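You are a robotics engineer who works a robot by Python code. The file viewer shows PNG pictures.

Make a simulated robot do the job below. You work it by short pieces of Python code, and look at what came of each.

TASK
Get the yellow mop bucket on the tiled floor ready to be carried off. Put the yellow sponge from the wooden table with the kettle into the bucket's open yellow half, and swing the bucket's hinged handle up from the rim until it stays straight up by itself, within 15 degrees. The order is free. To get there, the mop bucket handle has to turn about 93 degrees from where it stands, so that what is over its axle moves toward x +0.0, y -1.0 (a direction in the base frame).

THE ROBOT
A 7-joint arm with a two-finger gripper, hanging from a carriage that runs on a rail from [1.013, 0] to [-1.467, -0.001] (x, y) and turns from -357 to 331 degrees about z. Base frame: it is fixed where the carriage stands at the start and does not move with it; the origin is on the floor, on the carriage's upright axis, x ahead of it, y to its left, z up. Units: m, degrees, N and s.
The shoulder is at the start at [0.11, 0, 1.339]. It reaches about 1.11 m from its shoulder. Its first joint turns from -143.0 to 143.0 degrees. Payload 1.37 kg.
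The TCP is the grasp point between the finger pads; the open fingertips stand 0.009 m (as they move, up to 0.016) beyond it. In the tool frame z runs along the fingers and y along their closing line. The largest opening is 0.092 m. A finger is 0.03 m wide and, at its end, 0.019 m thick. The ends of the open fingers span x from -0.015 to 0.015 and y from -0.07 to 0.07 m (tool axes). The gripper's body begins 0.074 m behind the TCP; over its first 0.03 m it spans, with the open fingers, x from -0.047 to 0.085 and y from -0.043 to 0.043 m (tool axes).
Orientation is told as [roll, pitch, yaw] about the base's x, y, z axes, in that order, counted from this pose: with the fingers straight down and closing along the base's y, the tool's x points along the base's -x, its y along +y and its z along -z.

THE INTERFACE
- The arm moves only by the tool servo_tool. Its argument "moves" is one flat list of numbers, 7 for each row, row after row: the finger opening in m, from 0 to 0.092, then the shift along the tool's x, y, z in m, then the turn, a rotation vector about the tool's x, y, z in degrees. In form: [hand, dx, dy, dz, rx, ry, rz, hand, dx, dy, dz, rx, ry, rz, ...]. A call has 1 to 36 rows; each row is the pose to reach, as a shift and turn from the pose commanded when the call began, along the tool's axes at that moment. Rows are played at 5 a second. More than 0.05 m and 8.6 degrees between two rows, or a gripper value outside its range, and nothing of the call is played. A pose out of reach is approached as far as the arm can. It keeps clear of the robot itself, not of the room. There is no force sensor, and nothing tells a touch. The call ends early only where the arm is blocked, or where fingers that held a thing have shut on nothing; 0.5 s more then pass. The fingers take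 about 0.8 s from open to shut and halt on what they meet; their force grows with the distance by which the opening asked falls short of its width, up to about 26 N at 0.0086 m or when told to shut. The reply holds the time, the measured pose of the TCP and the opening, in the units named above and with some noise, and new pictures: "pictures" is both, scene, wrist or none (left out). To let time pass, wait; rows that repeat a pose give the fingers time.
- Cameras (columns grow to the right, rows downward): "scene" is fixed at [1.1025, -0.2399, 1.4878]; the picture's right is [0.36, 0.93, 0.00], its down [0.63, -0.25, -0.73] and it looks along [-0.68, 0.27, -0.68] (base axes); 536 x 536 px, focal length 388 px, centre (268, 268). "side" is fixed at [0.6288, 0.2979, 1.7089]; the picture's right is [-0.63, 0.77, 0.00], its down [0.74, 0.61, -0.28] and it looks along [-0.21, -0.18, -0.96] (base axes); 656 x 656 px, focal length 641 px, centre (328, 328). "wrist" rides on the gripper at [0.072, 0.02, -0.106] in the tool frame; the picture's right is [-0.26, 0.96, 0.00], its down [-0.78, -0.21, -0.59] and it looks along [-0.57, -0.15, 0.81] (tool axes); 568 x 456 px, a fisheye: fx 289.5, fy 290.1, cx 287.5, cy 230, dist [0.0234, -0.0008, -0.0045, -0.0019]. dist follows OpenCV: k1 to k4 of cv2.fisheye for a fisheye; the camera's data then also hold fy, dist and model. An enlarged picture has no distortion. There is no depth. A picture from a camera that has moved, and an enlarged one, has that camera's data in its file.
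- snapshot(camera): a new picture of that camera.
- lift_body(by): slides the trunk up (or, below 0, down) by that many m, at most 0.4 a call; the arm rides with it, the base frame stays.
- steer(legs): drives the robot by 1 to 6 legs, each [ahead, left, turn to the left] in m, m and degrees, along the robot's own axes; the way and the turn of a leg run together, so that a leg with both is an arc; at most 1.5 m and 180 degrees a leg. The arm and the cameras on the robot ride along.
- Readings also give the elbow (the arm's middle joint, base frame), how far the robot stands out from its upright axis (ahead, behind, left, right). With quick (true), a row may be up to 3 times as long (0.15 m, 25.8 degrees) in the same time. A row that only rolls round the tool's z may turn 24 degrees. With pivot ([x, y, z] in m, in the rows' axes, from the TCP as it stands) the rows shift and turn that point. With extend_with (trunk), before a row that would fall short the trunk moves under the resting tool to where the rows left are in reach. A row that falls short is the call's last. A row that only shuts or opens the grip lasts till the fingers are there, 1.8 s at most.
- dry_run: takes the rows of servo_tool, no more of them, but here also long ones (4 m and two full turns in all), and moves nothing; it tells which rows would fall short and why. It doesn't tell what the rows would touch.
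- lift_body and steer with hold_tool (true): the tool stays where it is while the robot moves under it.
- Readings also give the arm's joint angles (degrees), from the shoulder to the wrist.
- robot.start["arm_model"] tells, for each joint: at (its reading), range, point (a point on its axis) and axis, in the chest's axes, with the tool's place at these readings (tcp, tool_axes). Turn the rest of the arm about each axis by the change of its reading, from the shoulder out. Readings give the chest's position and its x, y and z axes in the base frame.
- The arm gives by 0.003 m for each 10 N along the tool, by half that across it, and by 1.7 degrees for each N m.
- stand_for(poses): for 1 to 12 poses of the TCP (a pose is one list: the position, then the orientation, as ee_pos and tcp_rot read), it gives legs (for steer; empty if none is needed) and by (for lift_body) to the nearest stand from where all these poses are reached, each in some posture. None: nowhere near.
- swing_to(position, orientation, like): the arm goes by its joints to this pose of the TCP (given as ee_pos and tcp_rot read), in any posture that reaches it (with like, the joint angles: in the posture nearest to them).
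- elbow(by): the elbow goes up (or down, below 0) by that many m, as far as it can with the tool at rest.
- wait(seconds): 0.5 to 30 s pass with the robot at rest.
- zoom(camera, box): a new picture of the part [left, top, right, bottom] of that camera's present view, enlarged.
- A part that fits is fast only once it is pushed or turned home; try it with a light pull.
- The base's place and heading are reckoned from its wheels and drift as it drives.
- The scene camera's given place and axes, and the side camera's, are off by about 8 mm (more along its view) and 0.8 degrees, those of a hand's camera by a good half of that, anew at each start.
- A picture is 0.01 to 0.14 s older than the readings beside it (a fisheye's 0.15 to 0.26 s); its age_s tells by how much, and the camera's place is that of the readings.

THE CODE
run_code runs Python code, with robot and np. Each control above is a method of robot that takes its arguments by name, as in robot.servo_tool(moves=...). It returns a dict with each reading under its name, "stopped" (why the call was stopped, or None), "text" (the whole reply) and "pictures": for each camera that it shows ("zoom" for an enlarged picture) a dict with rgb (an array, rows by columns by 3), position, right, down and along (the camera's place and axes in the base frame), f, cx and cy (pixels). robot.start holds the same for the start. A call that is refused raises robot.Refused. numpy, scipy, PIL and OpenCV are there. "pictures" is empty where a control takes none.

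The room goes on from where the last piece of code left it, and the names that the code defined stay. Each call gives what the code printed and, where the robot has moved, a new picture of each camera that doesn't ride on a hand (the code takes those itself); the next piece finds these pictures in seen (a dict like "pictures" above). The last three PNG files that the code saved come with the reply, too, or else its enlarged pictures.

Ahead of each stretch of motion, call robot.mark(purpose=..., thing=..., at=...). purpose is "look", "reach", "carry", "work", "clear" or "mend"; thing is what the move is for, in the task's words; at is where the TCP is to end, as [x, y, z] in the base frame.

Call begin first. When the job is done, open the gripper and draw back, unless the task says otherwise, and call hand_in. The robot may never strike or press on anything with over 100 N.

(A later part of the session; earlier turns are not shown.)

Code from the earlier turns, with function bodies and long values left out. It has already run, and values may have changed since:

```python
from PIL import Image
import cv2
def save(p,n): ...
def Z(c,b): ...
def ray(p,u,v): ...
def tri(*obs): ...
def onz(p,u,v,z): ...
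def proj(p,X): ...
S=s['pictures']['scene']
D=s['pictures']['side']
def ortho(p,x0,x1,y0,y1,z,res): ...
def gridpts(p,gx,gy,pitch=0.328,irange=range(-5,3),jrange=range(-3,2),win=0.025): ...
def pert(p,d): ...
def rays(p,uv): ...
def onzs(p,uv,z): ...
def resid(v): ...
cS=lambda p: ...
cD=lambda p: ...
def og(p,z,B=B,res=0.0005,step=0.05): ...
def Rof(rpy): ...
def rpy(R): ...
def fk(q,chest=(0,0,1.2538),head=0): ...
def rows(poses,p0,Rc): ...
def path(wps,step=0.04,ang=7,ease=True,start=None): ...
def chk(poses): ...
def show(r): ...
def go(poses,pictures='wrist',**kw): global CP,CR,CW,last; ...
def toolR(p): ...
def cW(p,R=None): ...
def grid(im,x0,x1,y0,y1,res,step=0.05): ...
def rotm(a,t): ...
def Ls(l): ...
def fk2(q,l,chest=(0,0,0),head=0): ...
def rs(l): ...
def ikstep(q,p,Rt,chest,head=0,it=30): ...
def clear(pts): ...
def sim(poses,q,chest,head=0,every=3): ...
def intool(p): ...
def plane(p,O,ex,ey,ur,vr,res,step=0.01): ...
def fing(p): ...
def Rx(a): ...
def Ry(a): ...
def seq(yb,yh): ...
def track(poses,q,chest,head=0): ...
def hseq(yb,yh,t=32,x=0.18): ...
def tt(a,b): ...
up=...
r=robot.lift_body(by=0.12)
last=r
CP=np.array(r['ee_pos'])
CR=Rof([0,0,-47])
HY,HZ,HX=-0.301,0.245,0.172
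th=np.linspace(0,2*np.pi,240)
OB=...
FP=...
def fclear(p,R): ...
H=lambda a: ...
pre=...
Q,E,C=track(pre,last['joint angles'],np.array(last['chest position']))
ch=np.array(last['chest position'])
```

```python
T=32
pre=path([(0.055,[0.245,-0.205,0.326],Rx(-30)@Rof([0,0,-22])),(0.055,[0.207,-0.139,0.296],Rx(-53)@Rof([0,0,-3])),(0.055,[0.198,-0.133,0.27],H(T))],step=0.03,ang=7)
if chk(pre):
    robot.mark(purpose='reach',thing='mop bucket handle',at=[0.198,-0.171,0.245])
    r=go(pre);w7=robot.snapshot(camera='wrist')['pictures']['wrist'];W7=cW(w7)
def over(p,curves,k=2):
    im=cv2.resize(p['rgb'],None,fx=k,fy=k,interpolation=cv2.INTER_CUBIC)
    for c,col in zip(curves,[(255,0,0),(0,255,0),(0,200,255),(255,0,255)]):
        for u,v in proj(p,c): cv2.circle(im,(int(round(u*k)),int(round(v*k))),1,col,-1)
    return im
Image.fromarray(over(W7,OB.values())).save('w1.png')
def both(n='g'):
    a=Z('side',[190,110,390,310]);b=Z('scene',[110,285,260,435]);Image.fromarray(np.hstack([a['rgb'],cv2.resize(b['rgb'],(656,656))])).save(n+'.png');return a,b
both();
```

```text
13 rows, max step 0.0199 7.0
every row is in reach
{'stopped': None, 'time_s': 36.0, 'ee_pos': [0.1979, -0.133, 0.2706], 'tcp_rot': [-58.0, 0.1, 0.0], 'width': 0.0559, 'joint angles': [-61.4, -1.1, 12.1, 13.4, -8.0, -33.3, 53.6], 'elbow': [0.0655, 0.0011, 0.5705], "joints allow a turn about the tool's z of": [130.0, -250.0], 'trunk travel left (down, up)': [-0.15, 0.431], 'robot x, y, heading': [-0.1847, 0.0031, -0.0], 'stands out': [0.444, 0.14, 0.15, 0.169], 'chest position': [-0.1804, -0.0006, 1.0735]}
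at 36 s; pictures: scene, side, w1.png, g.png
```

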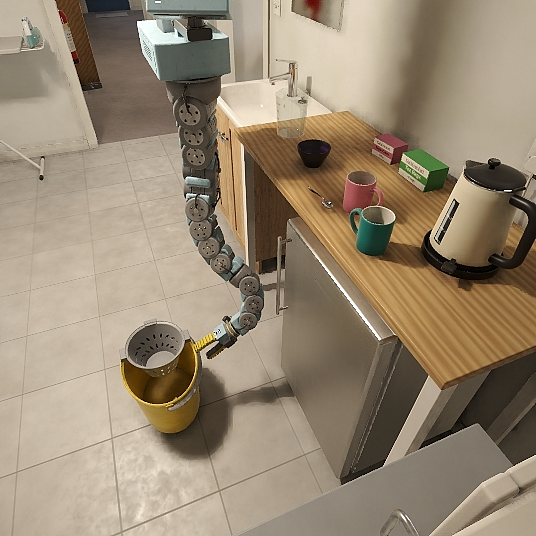

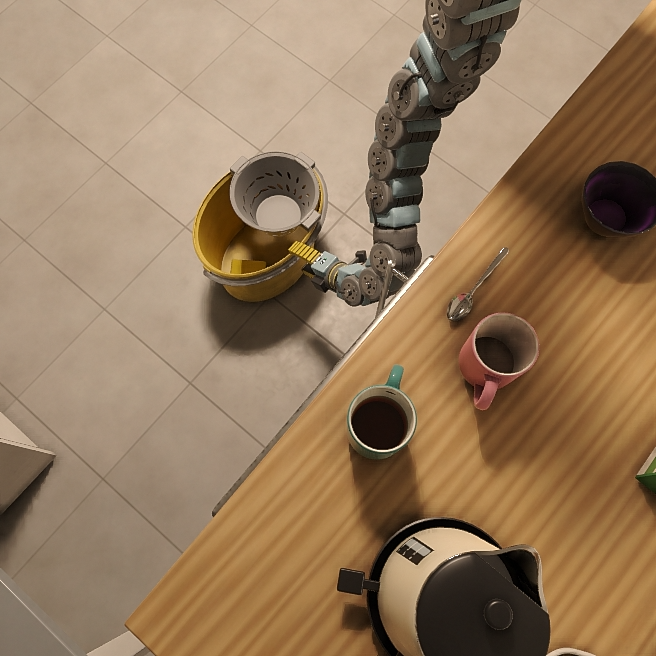

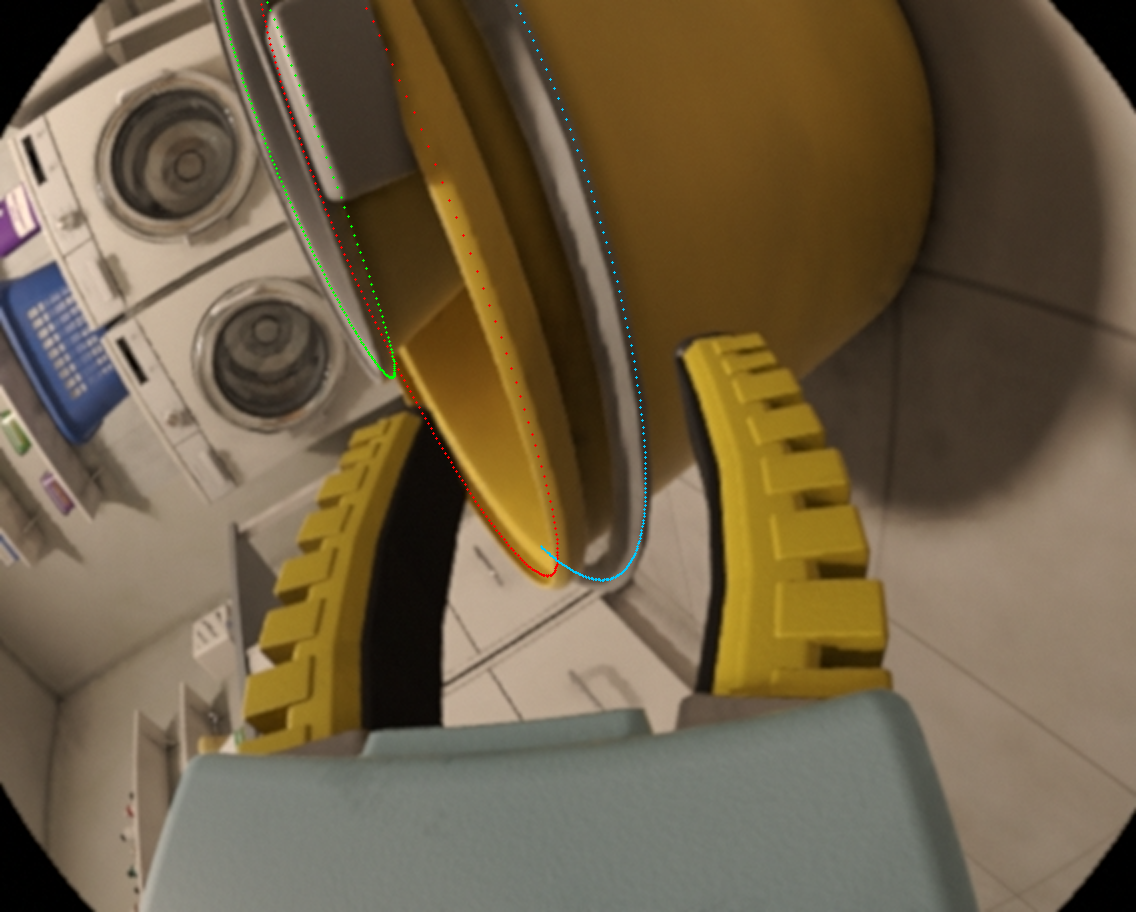

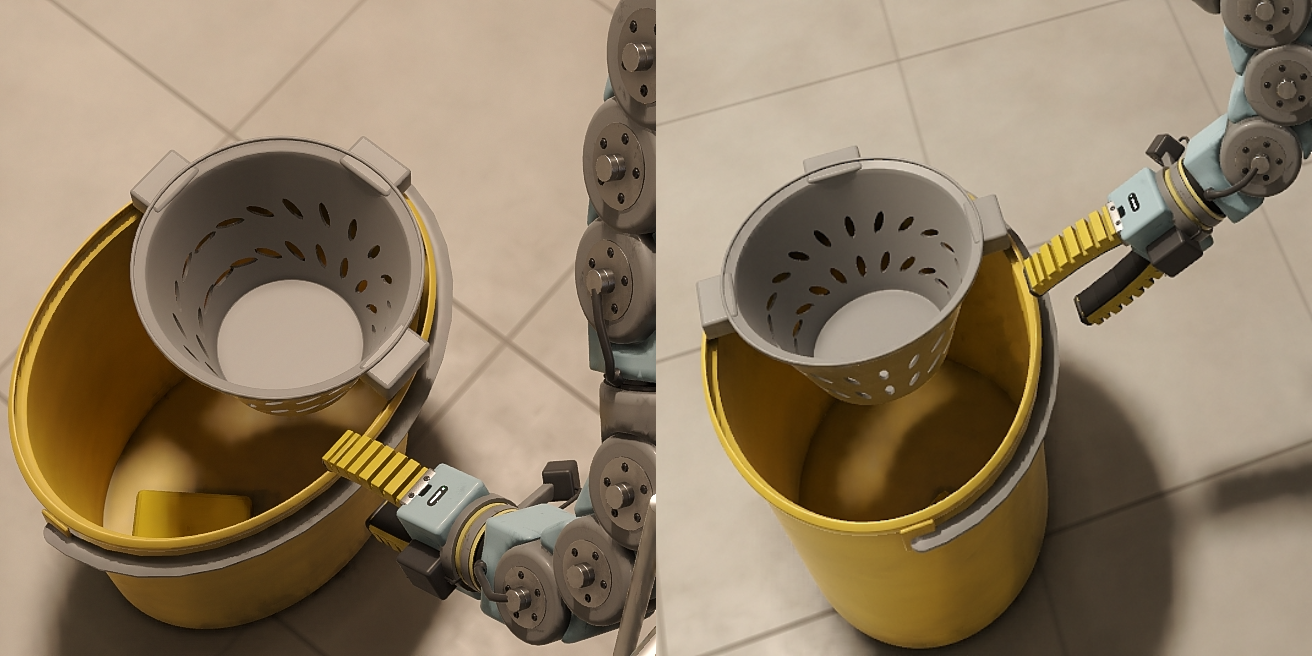

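```python
def hp(phi,w,t=None,d=0.006,x=0.198):
    t=max(T,phi) if t is None else t
    f=np.radians(phi);R=H(t);E=np.array([x,HY+0.149*np.cos(f),HZ+0.149*np.sin(f)])
    return (w,E+d*R[:,2]-max(w/2-0.002,0)*R[:,1],R)
ins=path([(0.055,[0.198,-0.171,0.2465],H(T))],step=0.02,ease=False)
lift=[hp(-2,0.055,d=0.008),hp(4,0.055,d=0.008),hp(11,0.05,d=0.008),hp(18,0.04,d=0.007),hp(24,0.028),hp(29,0.016),hp(32,0.0),hp(32,0.0)]
for w,p,R in ins+lift: print(w,p.round(4),fclear(p,R))
swing=[hp(a,0.0) for a in(36,42,49,56,63,70,77,83,88,90)]
ok=chk(ins+lift+swing)
print(track(ins+lift+swing,last['joint angles'],np.array(last['chest position']))[0].round(0)[::2])
```

```text
0.055 [ 0.198  -0.1457  0.2622] {'rim': 0.015, 'wringer': 0.03, 'handle': 0.011}
0.055 [ 0.198  -0.1583  0.2543] {'rim': 0.014, 'wringer': 0.018, 'handle': 0.01}
0.055 [ 0.198  -0.171   0.2465] {'rim': 0.014, 'wringer': 0.009, 'handle': 0.01}
0.055 [ 0.198  -0.1724  0.2572] {'rim': 0.024, 'wringer': 0.009, 'handle': 0.001}
0.055 [ 0.198  -0.1727  0.2728] {'rim': 0.019, 'wringer': 0.015, 'handle': 0.004}
0.05 [ 0.198  -0.1737  0.2887] {'rim': 0.006, 'wringer': 0.025, 'handle': 0.007}
0.04 [ 0.198  -0.1748  0.3026] {'rim': 0.004, 'wringer': 0.037, 'handle': 0.019}
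0.028 [ 0.198  -0.1763  0.3126] {'rim': 0.006, 'wringer': 0.037, 'handle': 0.029}
0.016 [ 0.198  -0.1789  0.3191] {'rim': 0.007, 'wringer': 0.035, 'handle': 0.036}
0.0 [ 0.198  -0.1797  0.3208] {'rim': 0.009, 'wringer': 0.034, 'handle': 0.037}
0.0 [ 0.198  -0.1797  0.3208] {'rim': 0.009, 'wringer': 0.034, 'handle': 0.037}
21 rows, max step 0.0175 7.0
every row is in reach
[[-61.  -1.  12.  13.  -8. -33.  54.]
 [-62.  -0.  12.  10.  -8. -30.  54.]
 [-59.  -2.  13.  15.  -6. -33.  52.]
 [-57.  -4.  15.  18.  -4. -36.  51.]
 [-55.  -5.  16.  20.  -2. -38.  50.]
 [-55.  -5.  16.  20.  -2. -38.  50.]
 [-41.  -7.  21.  25.   7. -37.  45.]
 [-18.  -8.  29.  28.  24. -33.  36.]
 [ -0.  -6.  34.  27.  45. -29.  21.]
 [  7.  -4.  36.  24.  63. -27.   1.]
 [  9.  -2.  34.  22.  69. -27. -12.]]
at 36 s; pictures: scene, side
```

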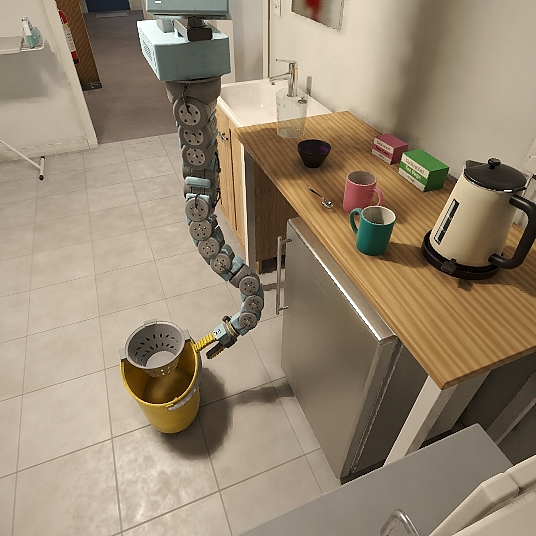

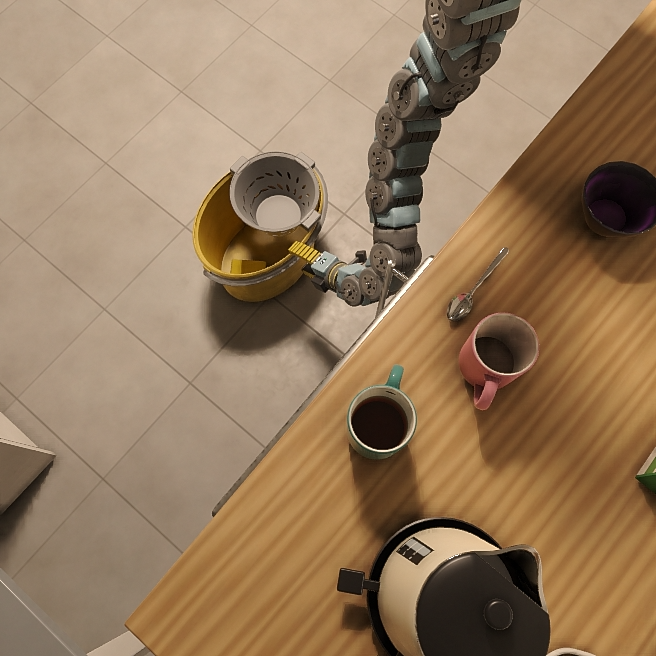

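```python
zz=cS(Z('scene',[180,325,240,385]))
im=cv2.resize(zz['rgb'],None,fx=2,fy=2,interpolation=cv2.INTER_CUBIC);Image.fromarray(im).save('g.png')
OFF=np.array([0.004,-0.005,0.0])
Pt=np.array(last['ee_pos']);Rt=Rof(last['tcp_rot'])
B2=(0.13,0.27,-0.2,-0.09)
Image.fromarray(np.vstack([og(zz,0.237,B2,0.0002,0.01),og(zz,0.26,B2,0.0002,0.01)])).save('a.png')
print('tip',Pt+Rt@[0,0.034,0.009]-[0,0.005,0])
Image.fromarray(plane(W7,[0.183,0,0],[0,1,0],[0,0,-1],(-0.2,-0.06),(-0.33,-0.2),0.0002)).save('b.png')
```

```text
tip [ 0.19784135 -0.12761518  0.23699714]
at 36 s; pictures: g.png, a.png, b.png
```

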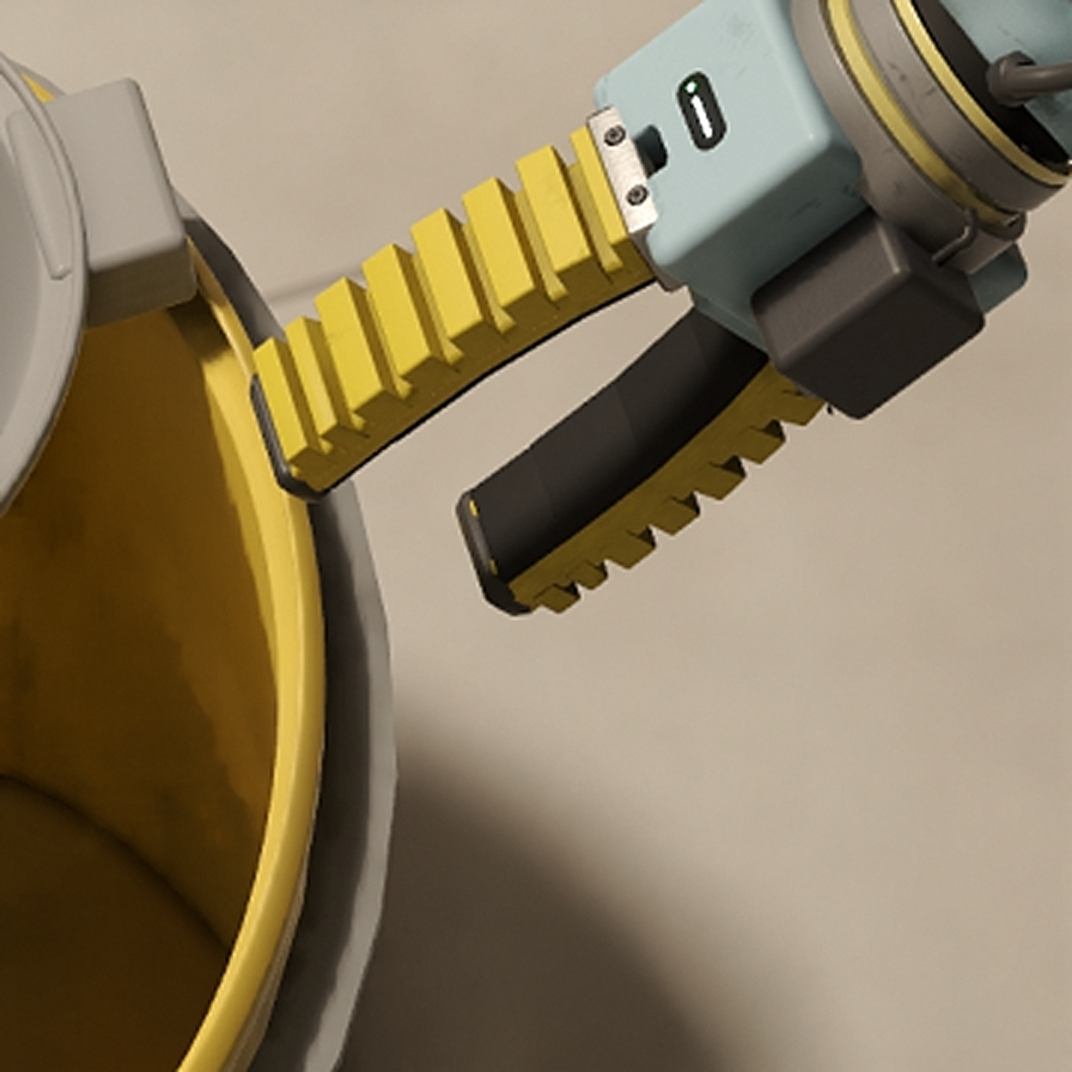

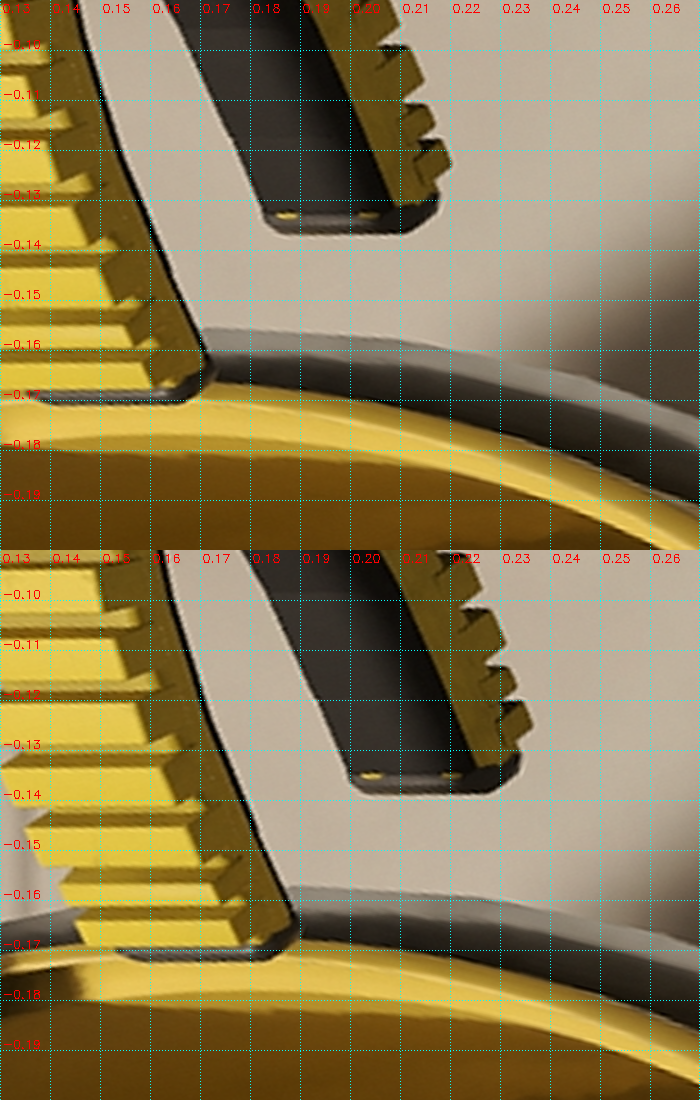

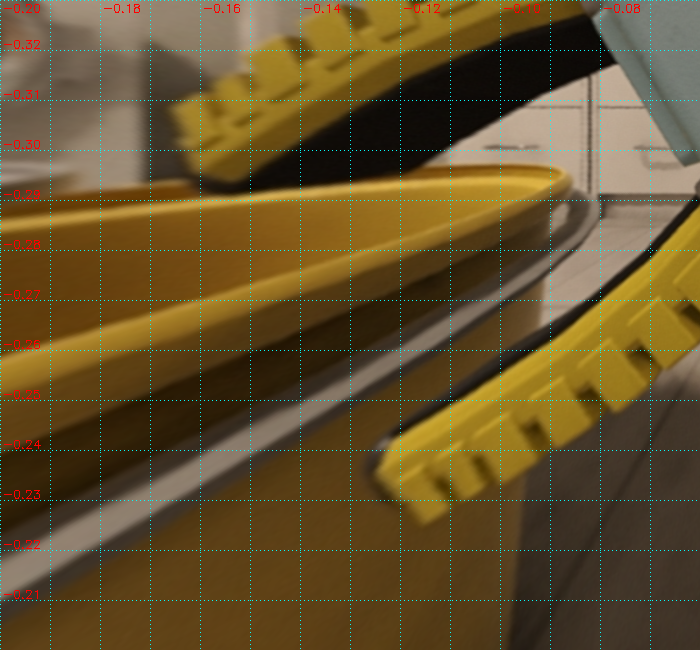

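```python
ins=path([(0.055,[0.198,-0.1625,0.2525],H(T))],step=0.013,ease=False)
robot.mark(purpose='reach',thing='mop bucket handle',at=[0.198,-0.1625,0.2525])
r=go(ins);w8=robot.snapshot(camera='wrist')['pictures']['wrist'];W8=cW(w8)
zz=cS(Z('scene',[175,325,235,385]))
Image.fromarray(np.vstack([og(zz,0.237,B2,0.0002,0.01),plane(W8,[0.183,0,0],[0,1,0],[0,0,-1],(-0.22,-0.08),(-0.32,-0.19),0.0002)[:,:700]])).save('a.png')
Image.fromarray(over(W8,OB.values())).save('w1.png')
```

```text
{'stopped': None, 'time_s': 37.7, 'ee_pos': [0.1989, -0.1593, 0.2532], 'tcp_rot': [-57.9, 0.2, 0.0], 'width': 0.0559, 'joint angles': [-61.2, -0.2, 12.2, 10.7, -8.4, -30.2, 53.8], 'elbow': [0.0667, -0.0005, 0.5669], "joints allow a turn about the tool's z of": [120.0, -240.0], 'trunk travel left (down, up)': [-0.15, 0.431], 'robot x, y, heading': [-0.1847, 0.0031, -0.0], 'stands out': [0.446, 0.14, 0.126, 0.196], 'chest position': [-0.1802, -0.0007, 1.0735]}
at 38 s; pictures: scene, side, a.png, w1.png
```

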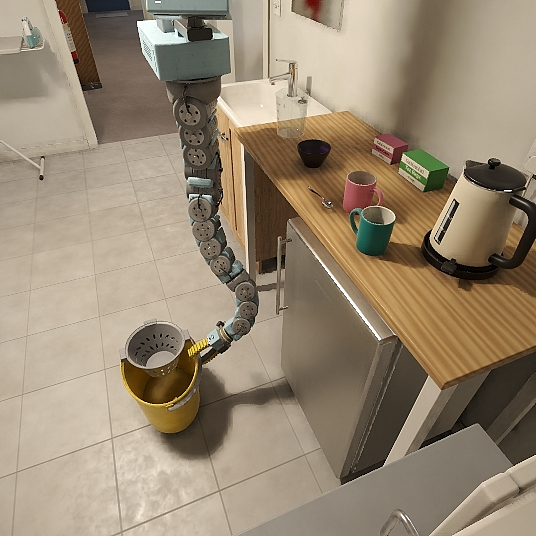

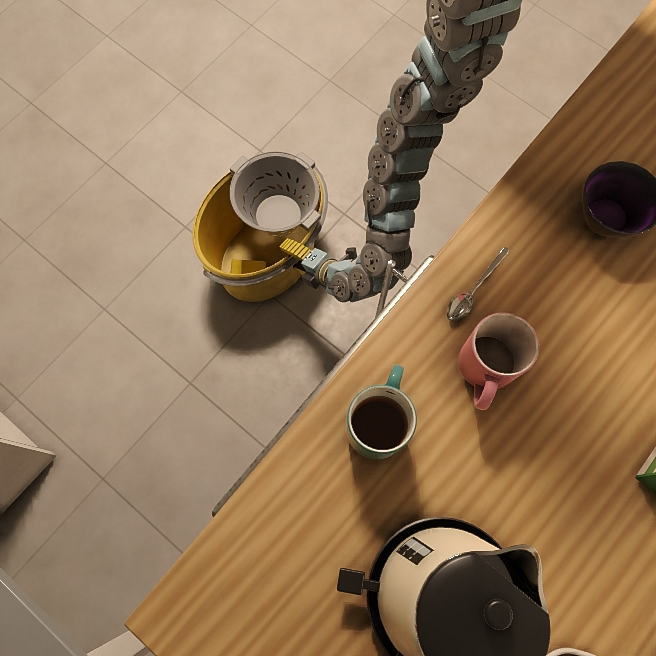

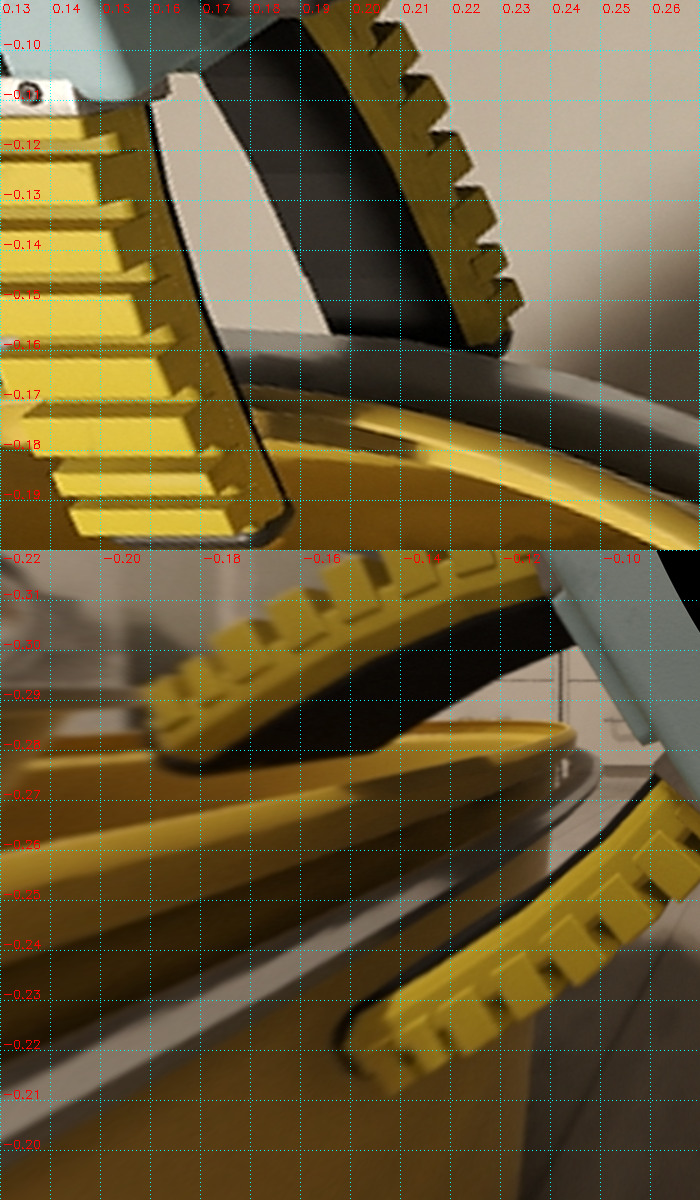

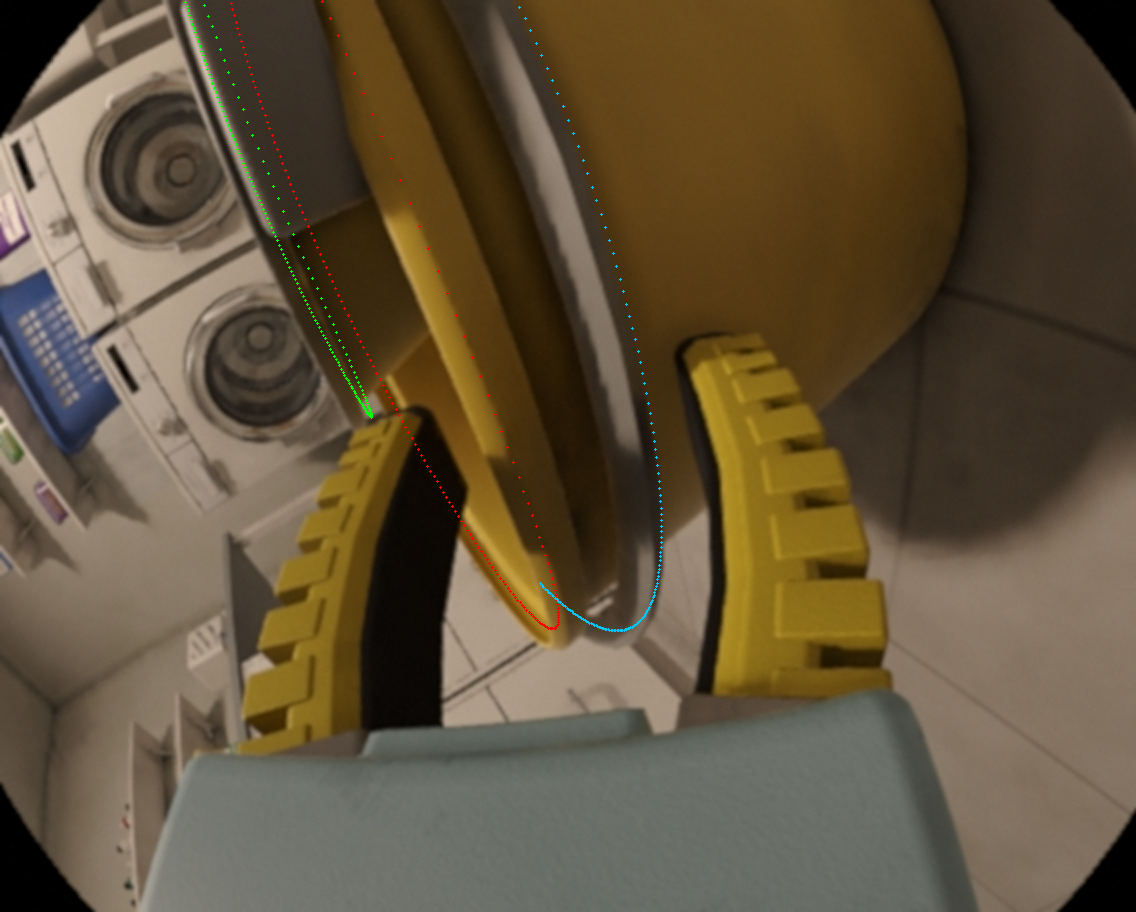

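```python
print(robot.snapshot(camera='wrist').get('ee_pos'))
HY=-0.300;HZ=0.246
lift=[(0.055,np.array([0.198,y,z]),H(T)) for y,z in[(-0.165,0.258),(-0.1648,0.267),(-0.164,0.278),(-0.164,0.289),(-0.165,0.299),(-0.169,0.309)]]+[hp(20,0.055,d=0.005),hp(25,0.044),hp(29,0.03),hp(32,0.016),hp(34,0.0),hp(34,0.0)]
for w,p,R in lift: print(w,p.round(4))
if chk(lift):
    robot.mark(purpose='work',thing='mop bucket handle',at=[0.198,-0.300,0.389])
    r=go(lift);w9=robot.snapshot(camera='wrist')['pictures']['wrist'];W9=cW(w9)
    def hcurve(phi,a=0.2,b=0.15):
        f=np.radians(phi);return np.c_[HX+a*np.cos(th/2),HY+b*np.sin(th/2)*np.cos(f),HZ+b*np.sin(th/2)*np.sin(f)]
    Image.fromarray(over(W9,[OB['rim'],OB['wringer'],hcurve(34)])).save('w1.png');both();
```

```text
None
0.055 [ 0.198 -0.165  0.258]
0.055 [ 0.198  -0.1648  0.267 ]
0.055 [ 0.198 -0.164  0.278]
0.055 [ 0.198 -0.164  0.289]
0.055 [ 0.198 -0.165  0.299]
0.055 [ 0.198 -0.169  0.309]
0.055 [ 0.198  -0.1777  0.3159]
0.044 [ 0.198  -0.1806  0.3228]
0.03 [ 0.198  -0.1817  0.3261]
0.016 [ 0.198  -0.1819  0.3269]
0.0 [ 0.198  -0.1814  0.326 ]
0.0 [ 0.198  -0.1814  0.326 ]
12 rows, max step 0.0112 2.0
every row is in reach
{'stopped': None, 'time_s': 40.9, 'ee_pos': [0.1982, -0.1787, 0.3268], 'tcp_rot': [-55.8, -0.1, 0.1], 'width': 0.0012, 'joint angles': [-53.1, -5.8, 17.4, 20.8, 0.4, -36.9, 49.5], 'elbow': [0.0515, -0.0772, 0.603], "joints allow a turn about the tool's z of": [150.0, -260.0], 'trunk travel left (down, up)': [-0.15, 0.431], 'robot x, y, heading': [-0.1847, 0.0031, -0.0], 'stands out': [0.446, 0.14, 0.108, 0.2], 'chest position': [-0.1804, -0.0006, 1.0736]}
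at 41 s; pictures: scene, side, w1.png, g.png
```

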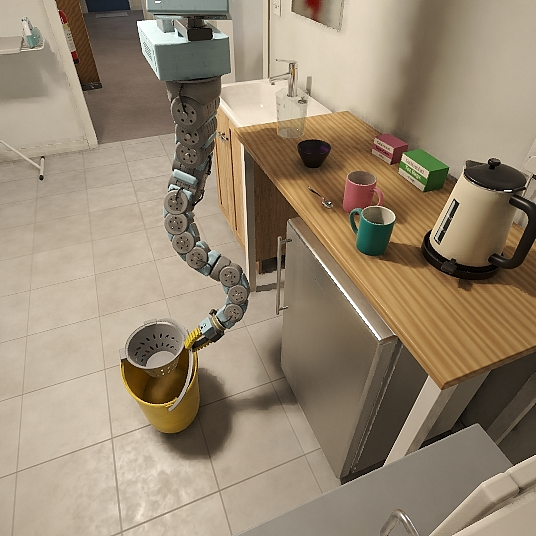

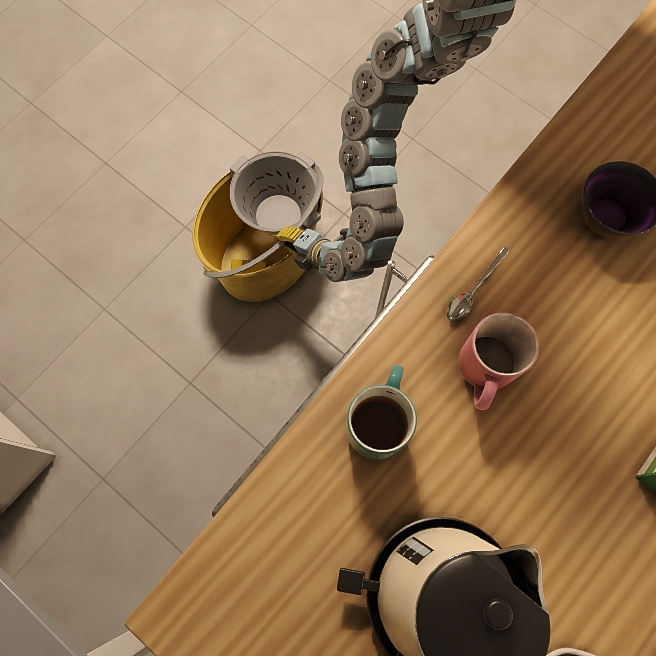

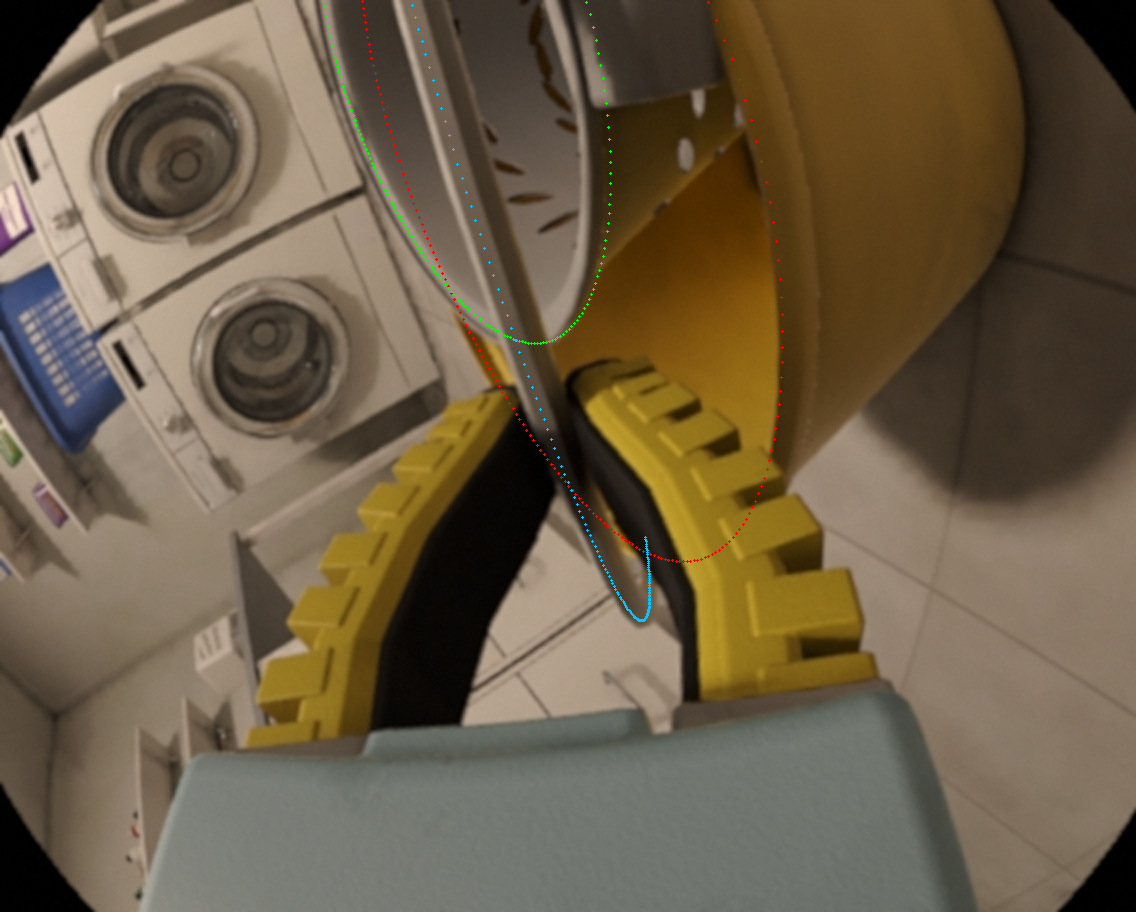

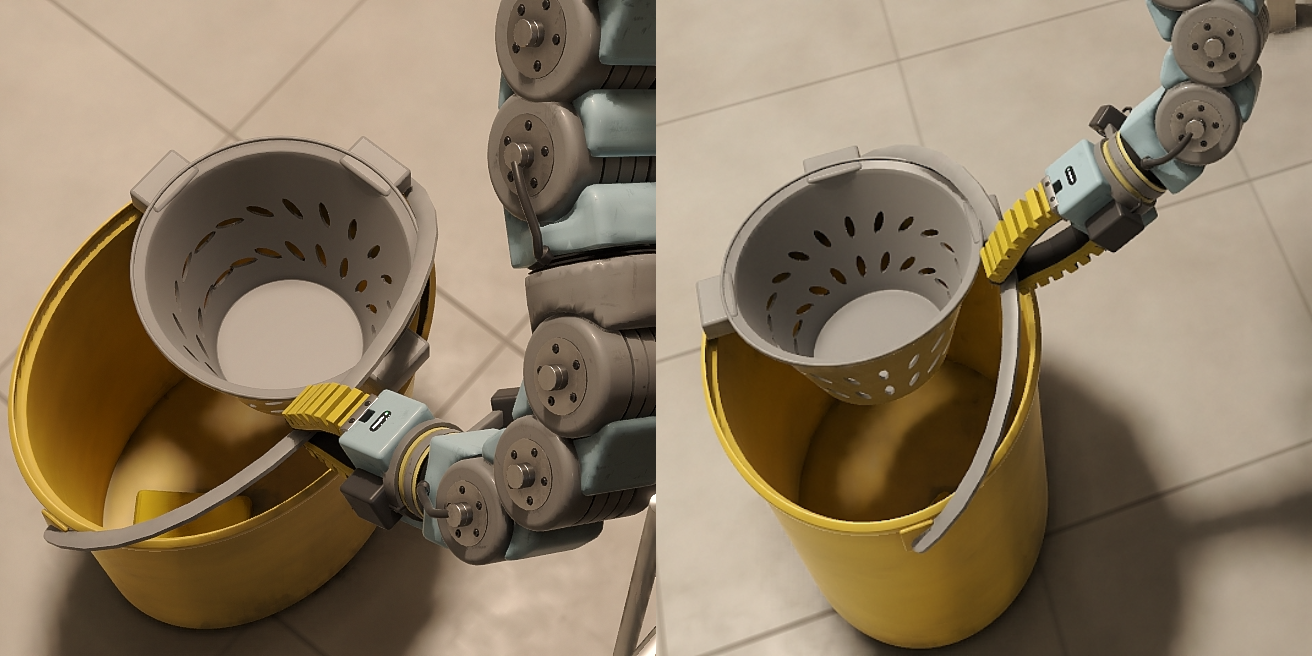

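```python
angs=[36,40,45,50,55,60,65,70,75,80,85,88.5,90]
swing=[hp(a,0.0,d=float(np.interp(a,[34,90],[0.006,0.0035]))) for a in angs]
if chk(swing):
    robot.mark(purpose='work',thing='mop bucket handle',at=[float(x) for x in swing[-1][1]])
    r=go(swing);w10=robot.snapshot(camera='wrist')['pictures']['wrist'];W10=cW(w10)
    Image.fromarray(over(W10,[OB['rim'],OB['wringer'],hcurve(90)])).save('w1.png');za,zb=both()
```

```text
13 rows, max step 0.0127 5.0
every row is in reach
{'stopped': None, 'time_s': 43.8, 'ee_pos': [0.1988, -0.2988, 0.392], 'tcp_rot': [0.0, 0.1, 0.1], 'width': 0.001, 'joint angles': [20.9, -0.3, 27.7, 23.6, 55.6, -30.6, -17.6], 'elbow': [-0.0164, -0.231, 0.6909], "joints allow a turn about the tool's z of": [250.0, -160.0], 'trunk travel left (down, up)': [-0.15, 0.431], 'robot x, y, heading': [-0.1847, 0.0031, -0.0], 'stands out': [0.444, 0.14, 0.1, 0.357], 'chest position': [-0.1804, -0.0013, 1.0739]}
at 44 s; pictures: scene, side, w1.png, g.png
```

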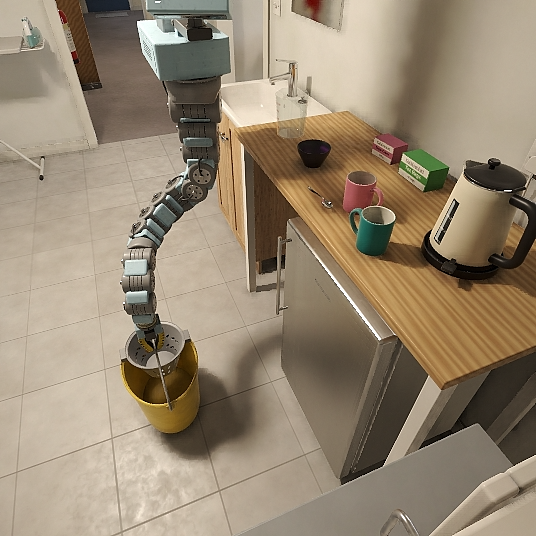

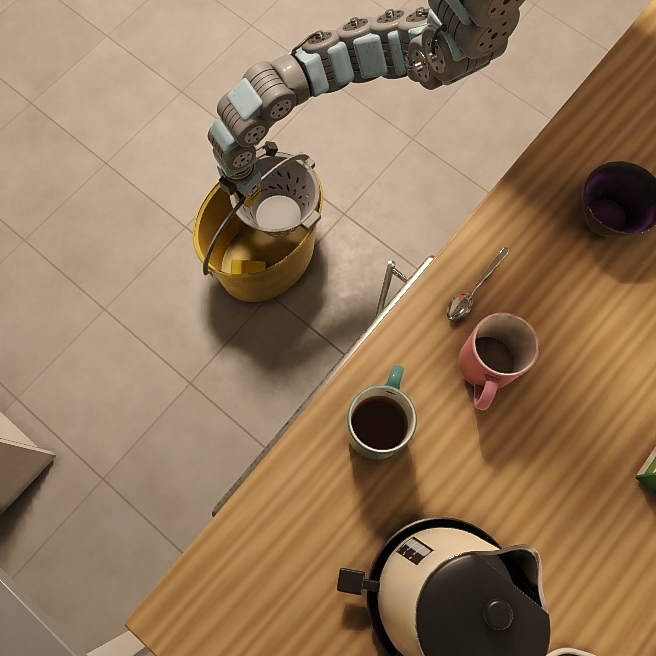

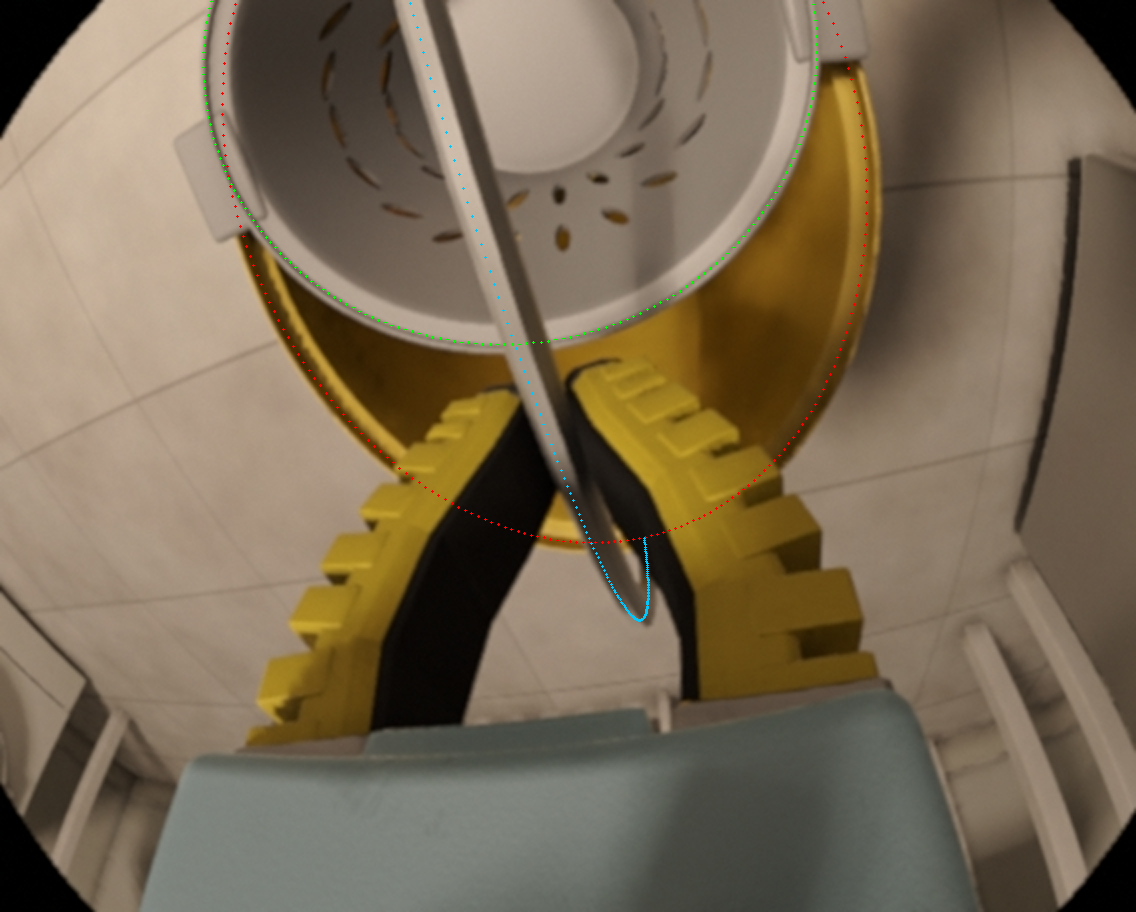

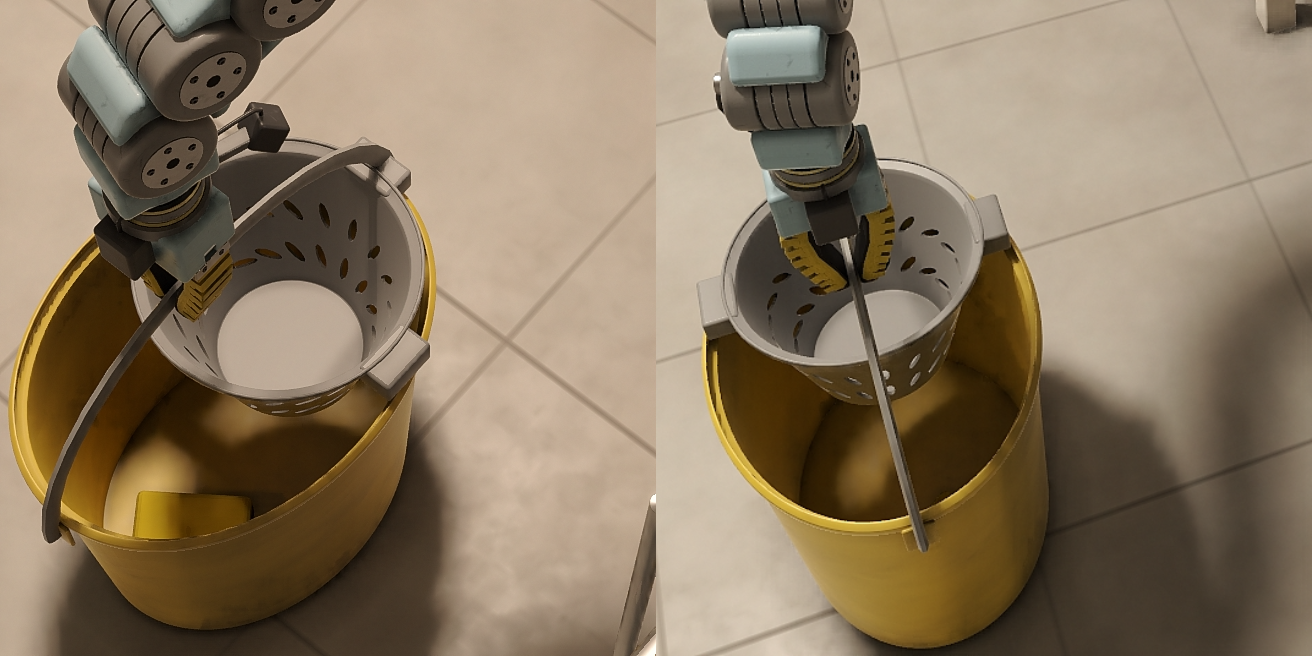

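```python
robot.mark(purpose='clear',thing='mop bucket handle',at=[0.2,-0.3,0.5])
r=go([(0.055,CP,CR)]);w11=robot.snapshot(camera='wrist')['pictures']['wrist']
Image.fromarray(over(cW(w11),[OB['rim'],OB['wringer'],hcurve(90)])).save('w1.png')
back=path([(0.07,CP+[0,0,0.04],CR),(0.092,CP+[0.005,0,0.11],CR)],step=0.03);okb=chk(back)
print(track(back,last['joint angles'],np.array(last['chest position']))[0].round(0))
```

```text
{'stopped': None, 'time_s': 44.8, 'ee_pos': [0.1992, -0.2986, 0.3923], 'tcp_rot': [-0.2, -0.2, 0.0], 'width': 0.056, 'joint angles': [21.1, -0.4, 27.8, 23.7, 55.5, -30.4, -17.2], 'elbow': [-0.0154, -0.23, 0.6955], "joints allow a turn about the tool's z of": [250.0, -160.0], 'trunk travel left (down, up)': [-0.15, 0.431], 'robot x, y, heading': [-0.1847, 0.0031, -0.0], 'stands out': [0.442, 0.14, 0.1, 0.354], 'chest position': [-0.1804, -0.0008, 1.0739]}
6 rows, max step 0.0266 0.0
every row is in reach
[[ 23.  -0.  28.  25.  56. -32. -15.]
 [ 26.   0.  29.  26.  58. -33. -13.]
 [ 29.   1.  29.  28.  61. -34. -12.]
 [ 33.   1.  29.  29.  63. -36. -10.]
 [ 35.   2.  29.  30.  65. -37.  -9.]
 [ 36.   2.  29.  30.  66. -37.  -8.]]
at 45 s; pictures: scene, side, w1.png
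```

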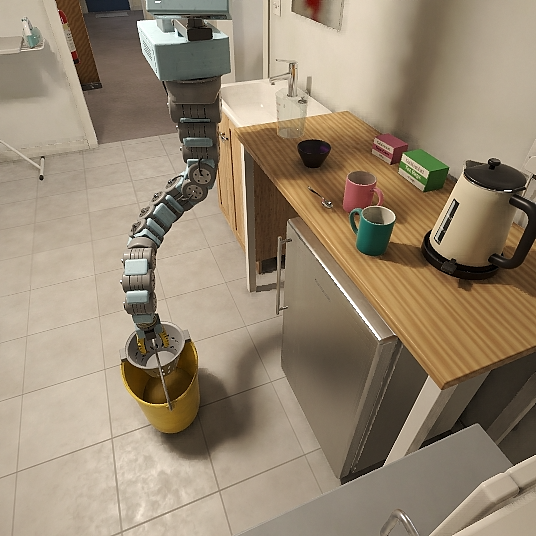

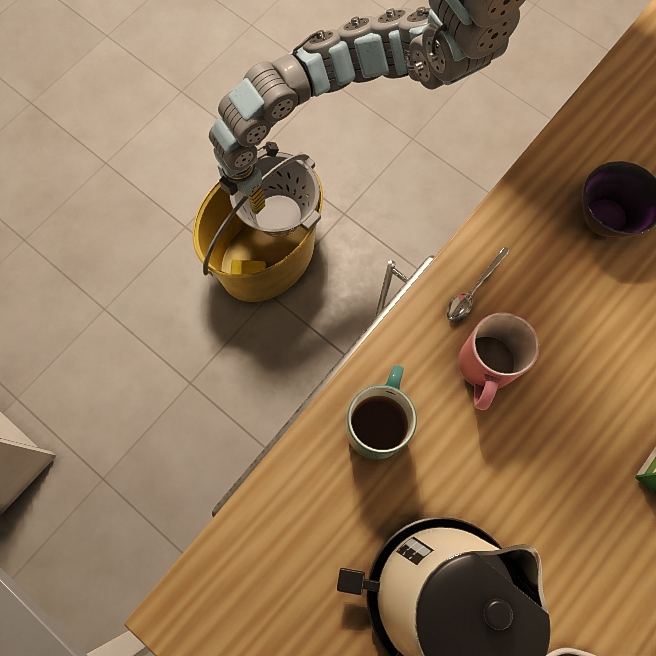

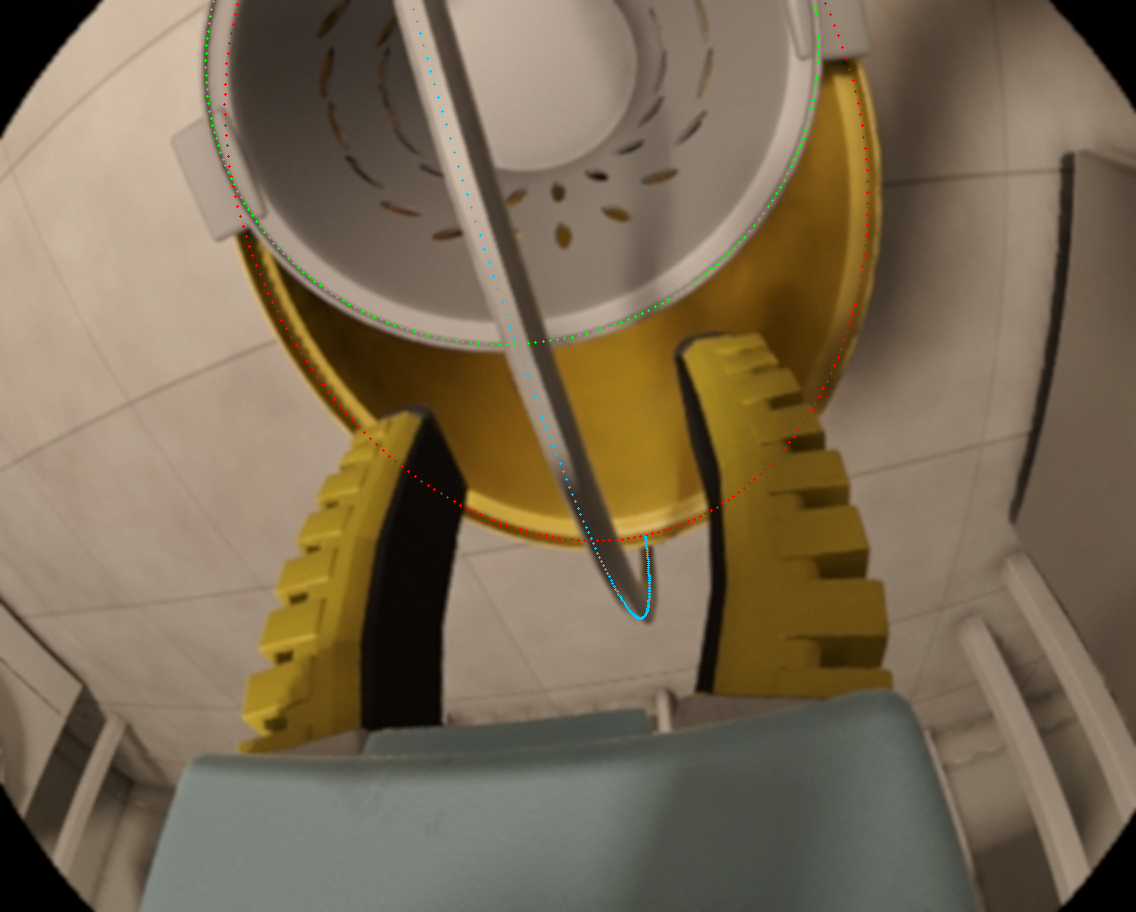

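```python
r=go(back,pictures='both')
w12=robot.snapshot(camera='wrist')['pictures']['wrist']
Image.fromarray(over(cW(w12),[hcurve(75),hcurve(105),hcurve(90)])).save('w1.png')
za,zb=both();OFF=np.array([0.004,-0.007,0])
A=over(cD(za),[hcurve(75)+OFF,hcurve(105)+OFF,hcurve(90)[::4]+OFF],1);Bq=cv2.resize(over(cS(zb),[hcurve(75)+OFF,hcurve(105)+OFF,hcurve(90)[::6]+OFF],1),(656,656))
Image.fromarray(np.hstack([A,Bq])).save('g.png')
Dn=robot.snapshot(camera='side')['pictures']['side'];Sn=robot.snapshot(camera='scene')['pictures']['scene']
Image.fromarray(np.hstack([(Dn['rgb']//2+D['rgb']//2),cv2.resize(Sn['rgb']//2+S['rgb']//2,(656,656))])).save('a.png')
```

```text
{'stopped': None, 'time_s': 46.4, 'ee_pos': [0.2038, -0.2986, 0.5004], 'tcp_rot': [-0.1, 0.0, 0.0], 'width': 0.0921, 'joint angles': [36.4, 2.2, 29.0, 29.5, 64.0, -36.8, -11.4], 'elbow': [-0.0172, -0.2525, 0.7405], "joints allow a turn about the tool's z of": [180.0, -160.0], 'trunk travel left (down, up)': [-0.15, 0.431], 'robot x, y, heading': [-0.1847, 0.0031, -0.0], 'stands out': [0.446, 0.14, 0.108, 0.37], 'chest position': [-0.1803, -0.0008, 1.0739]}
at 46 s; pictures: scene, side, w1.png, g.png, a.png
```

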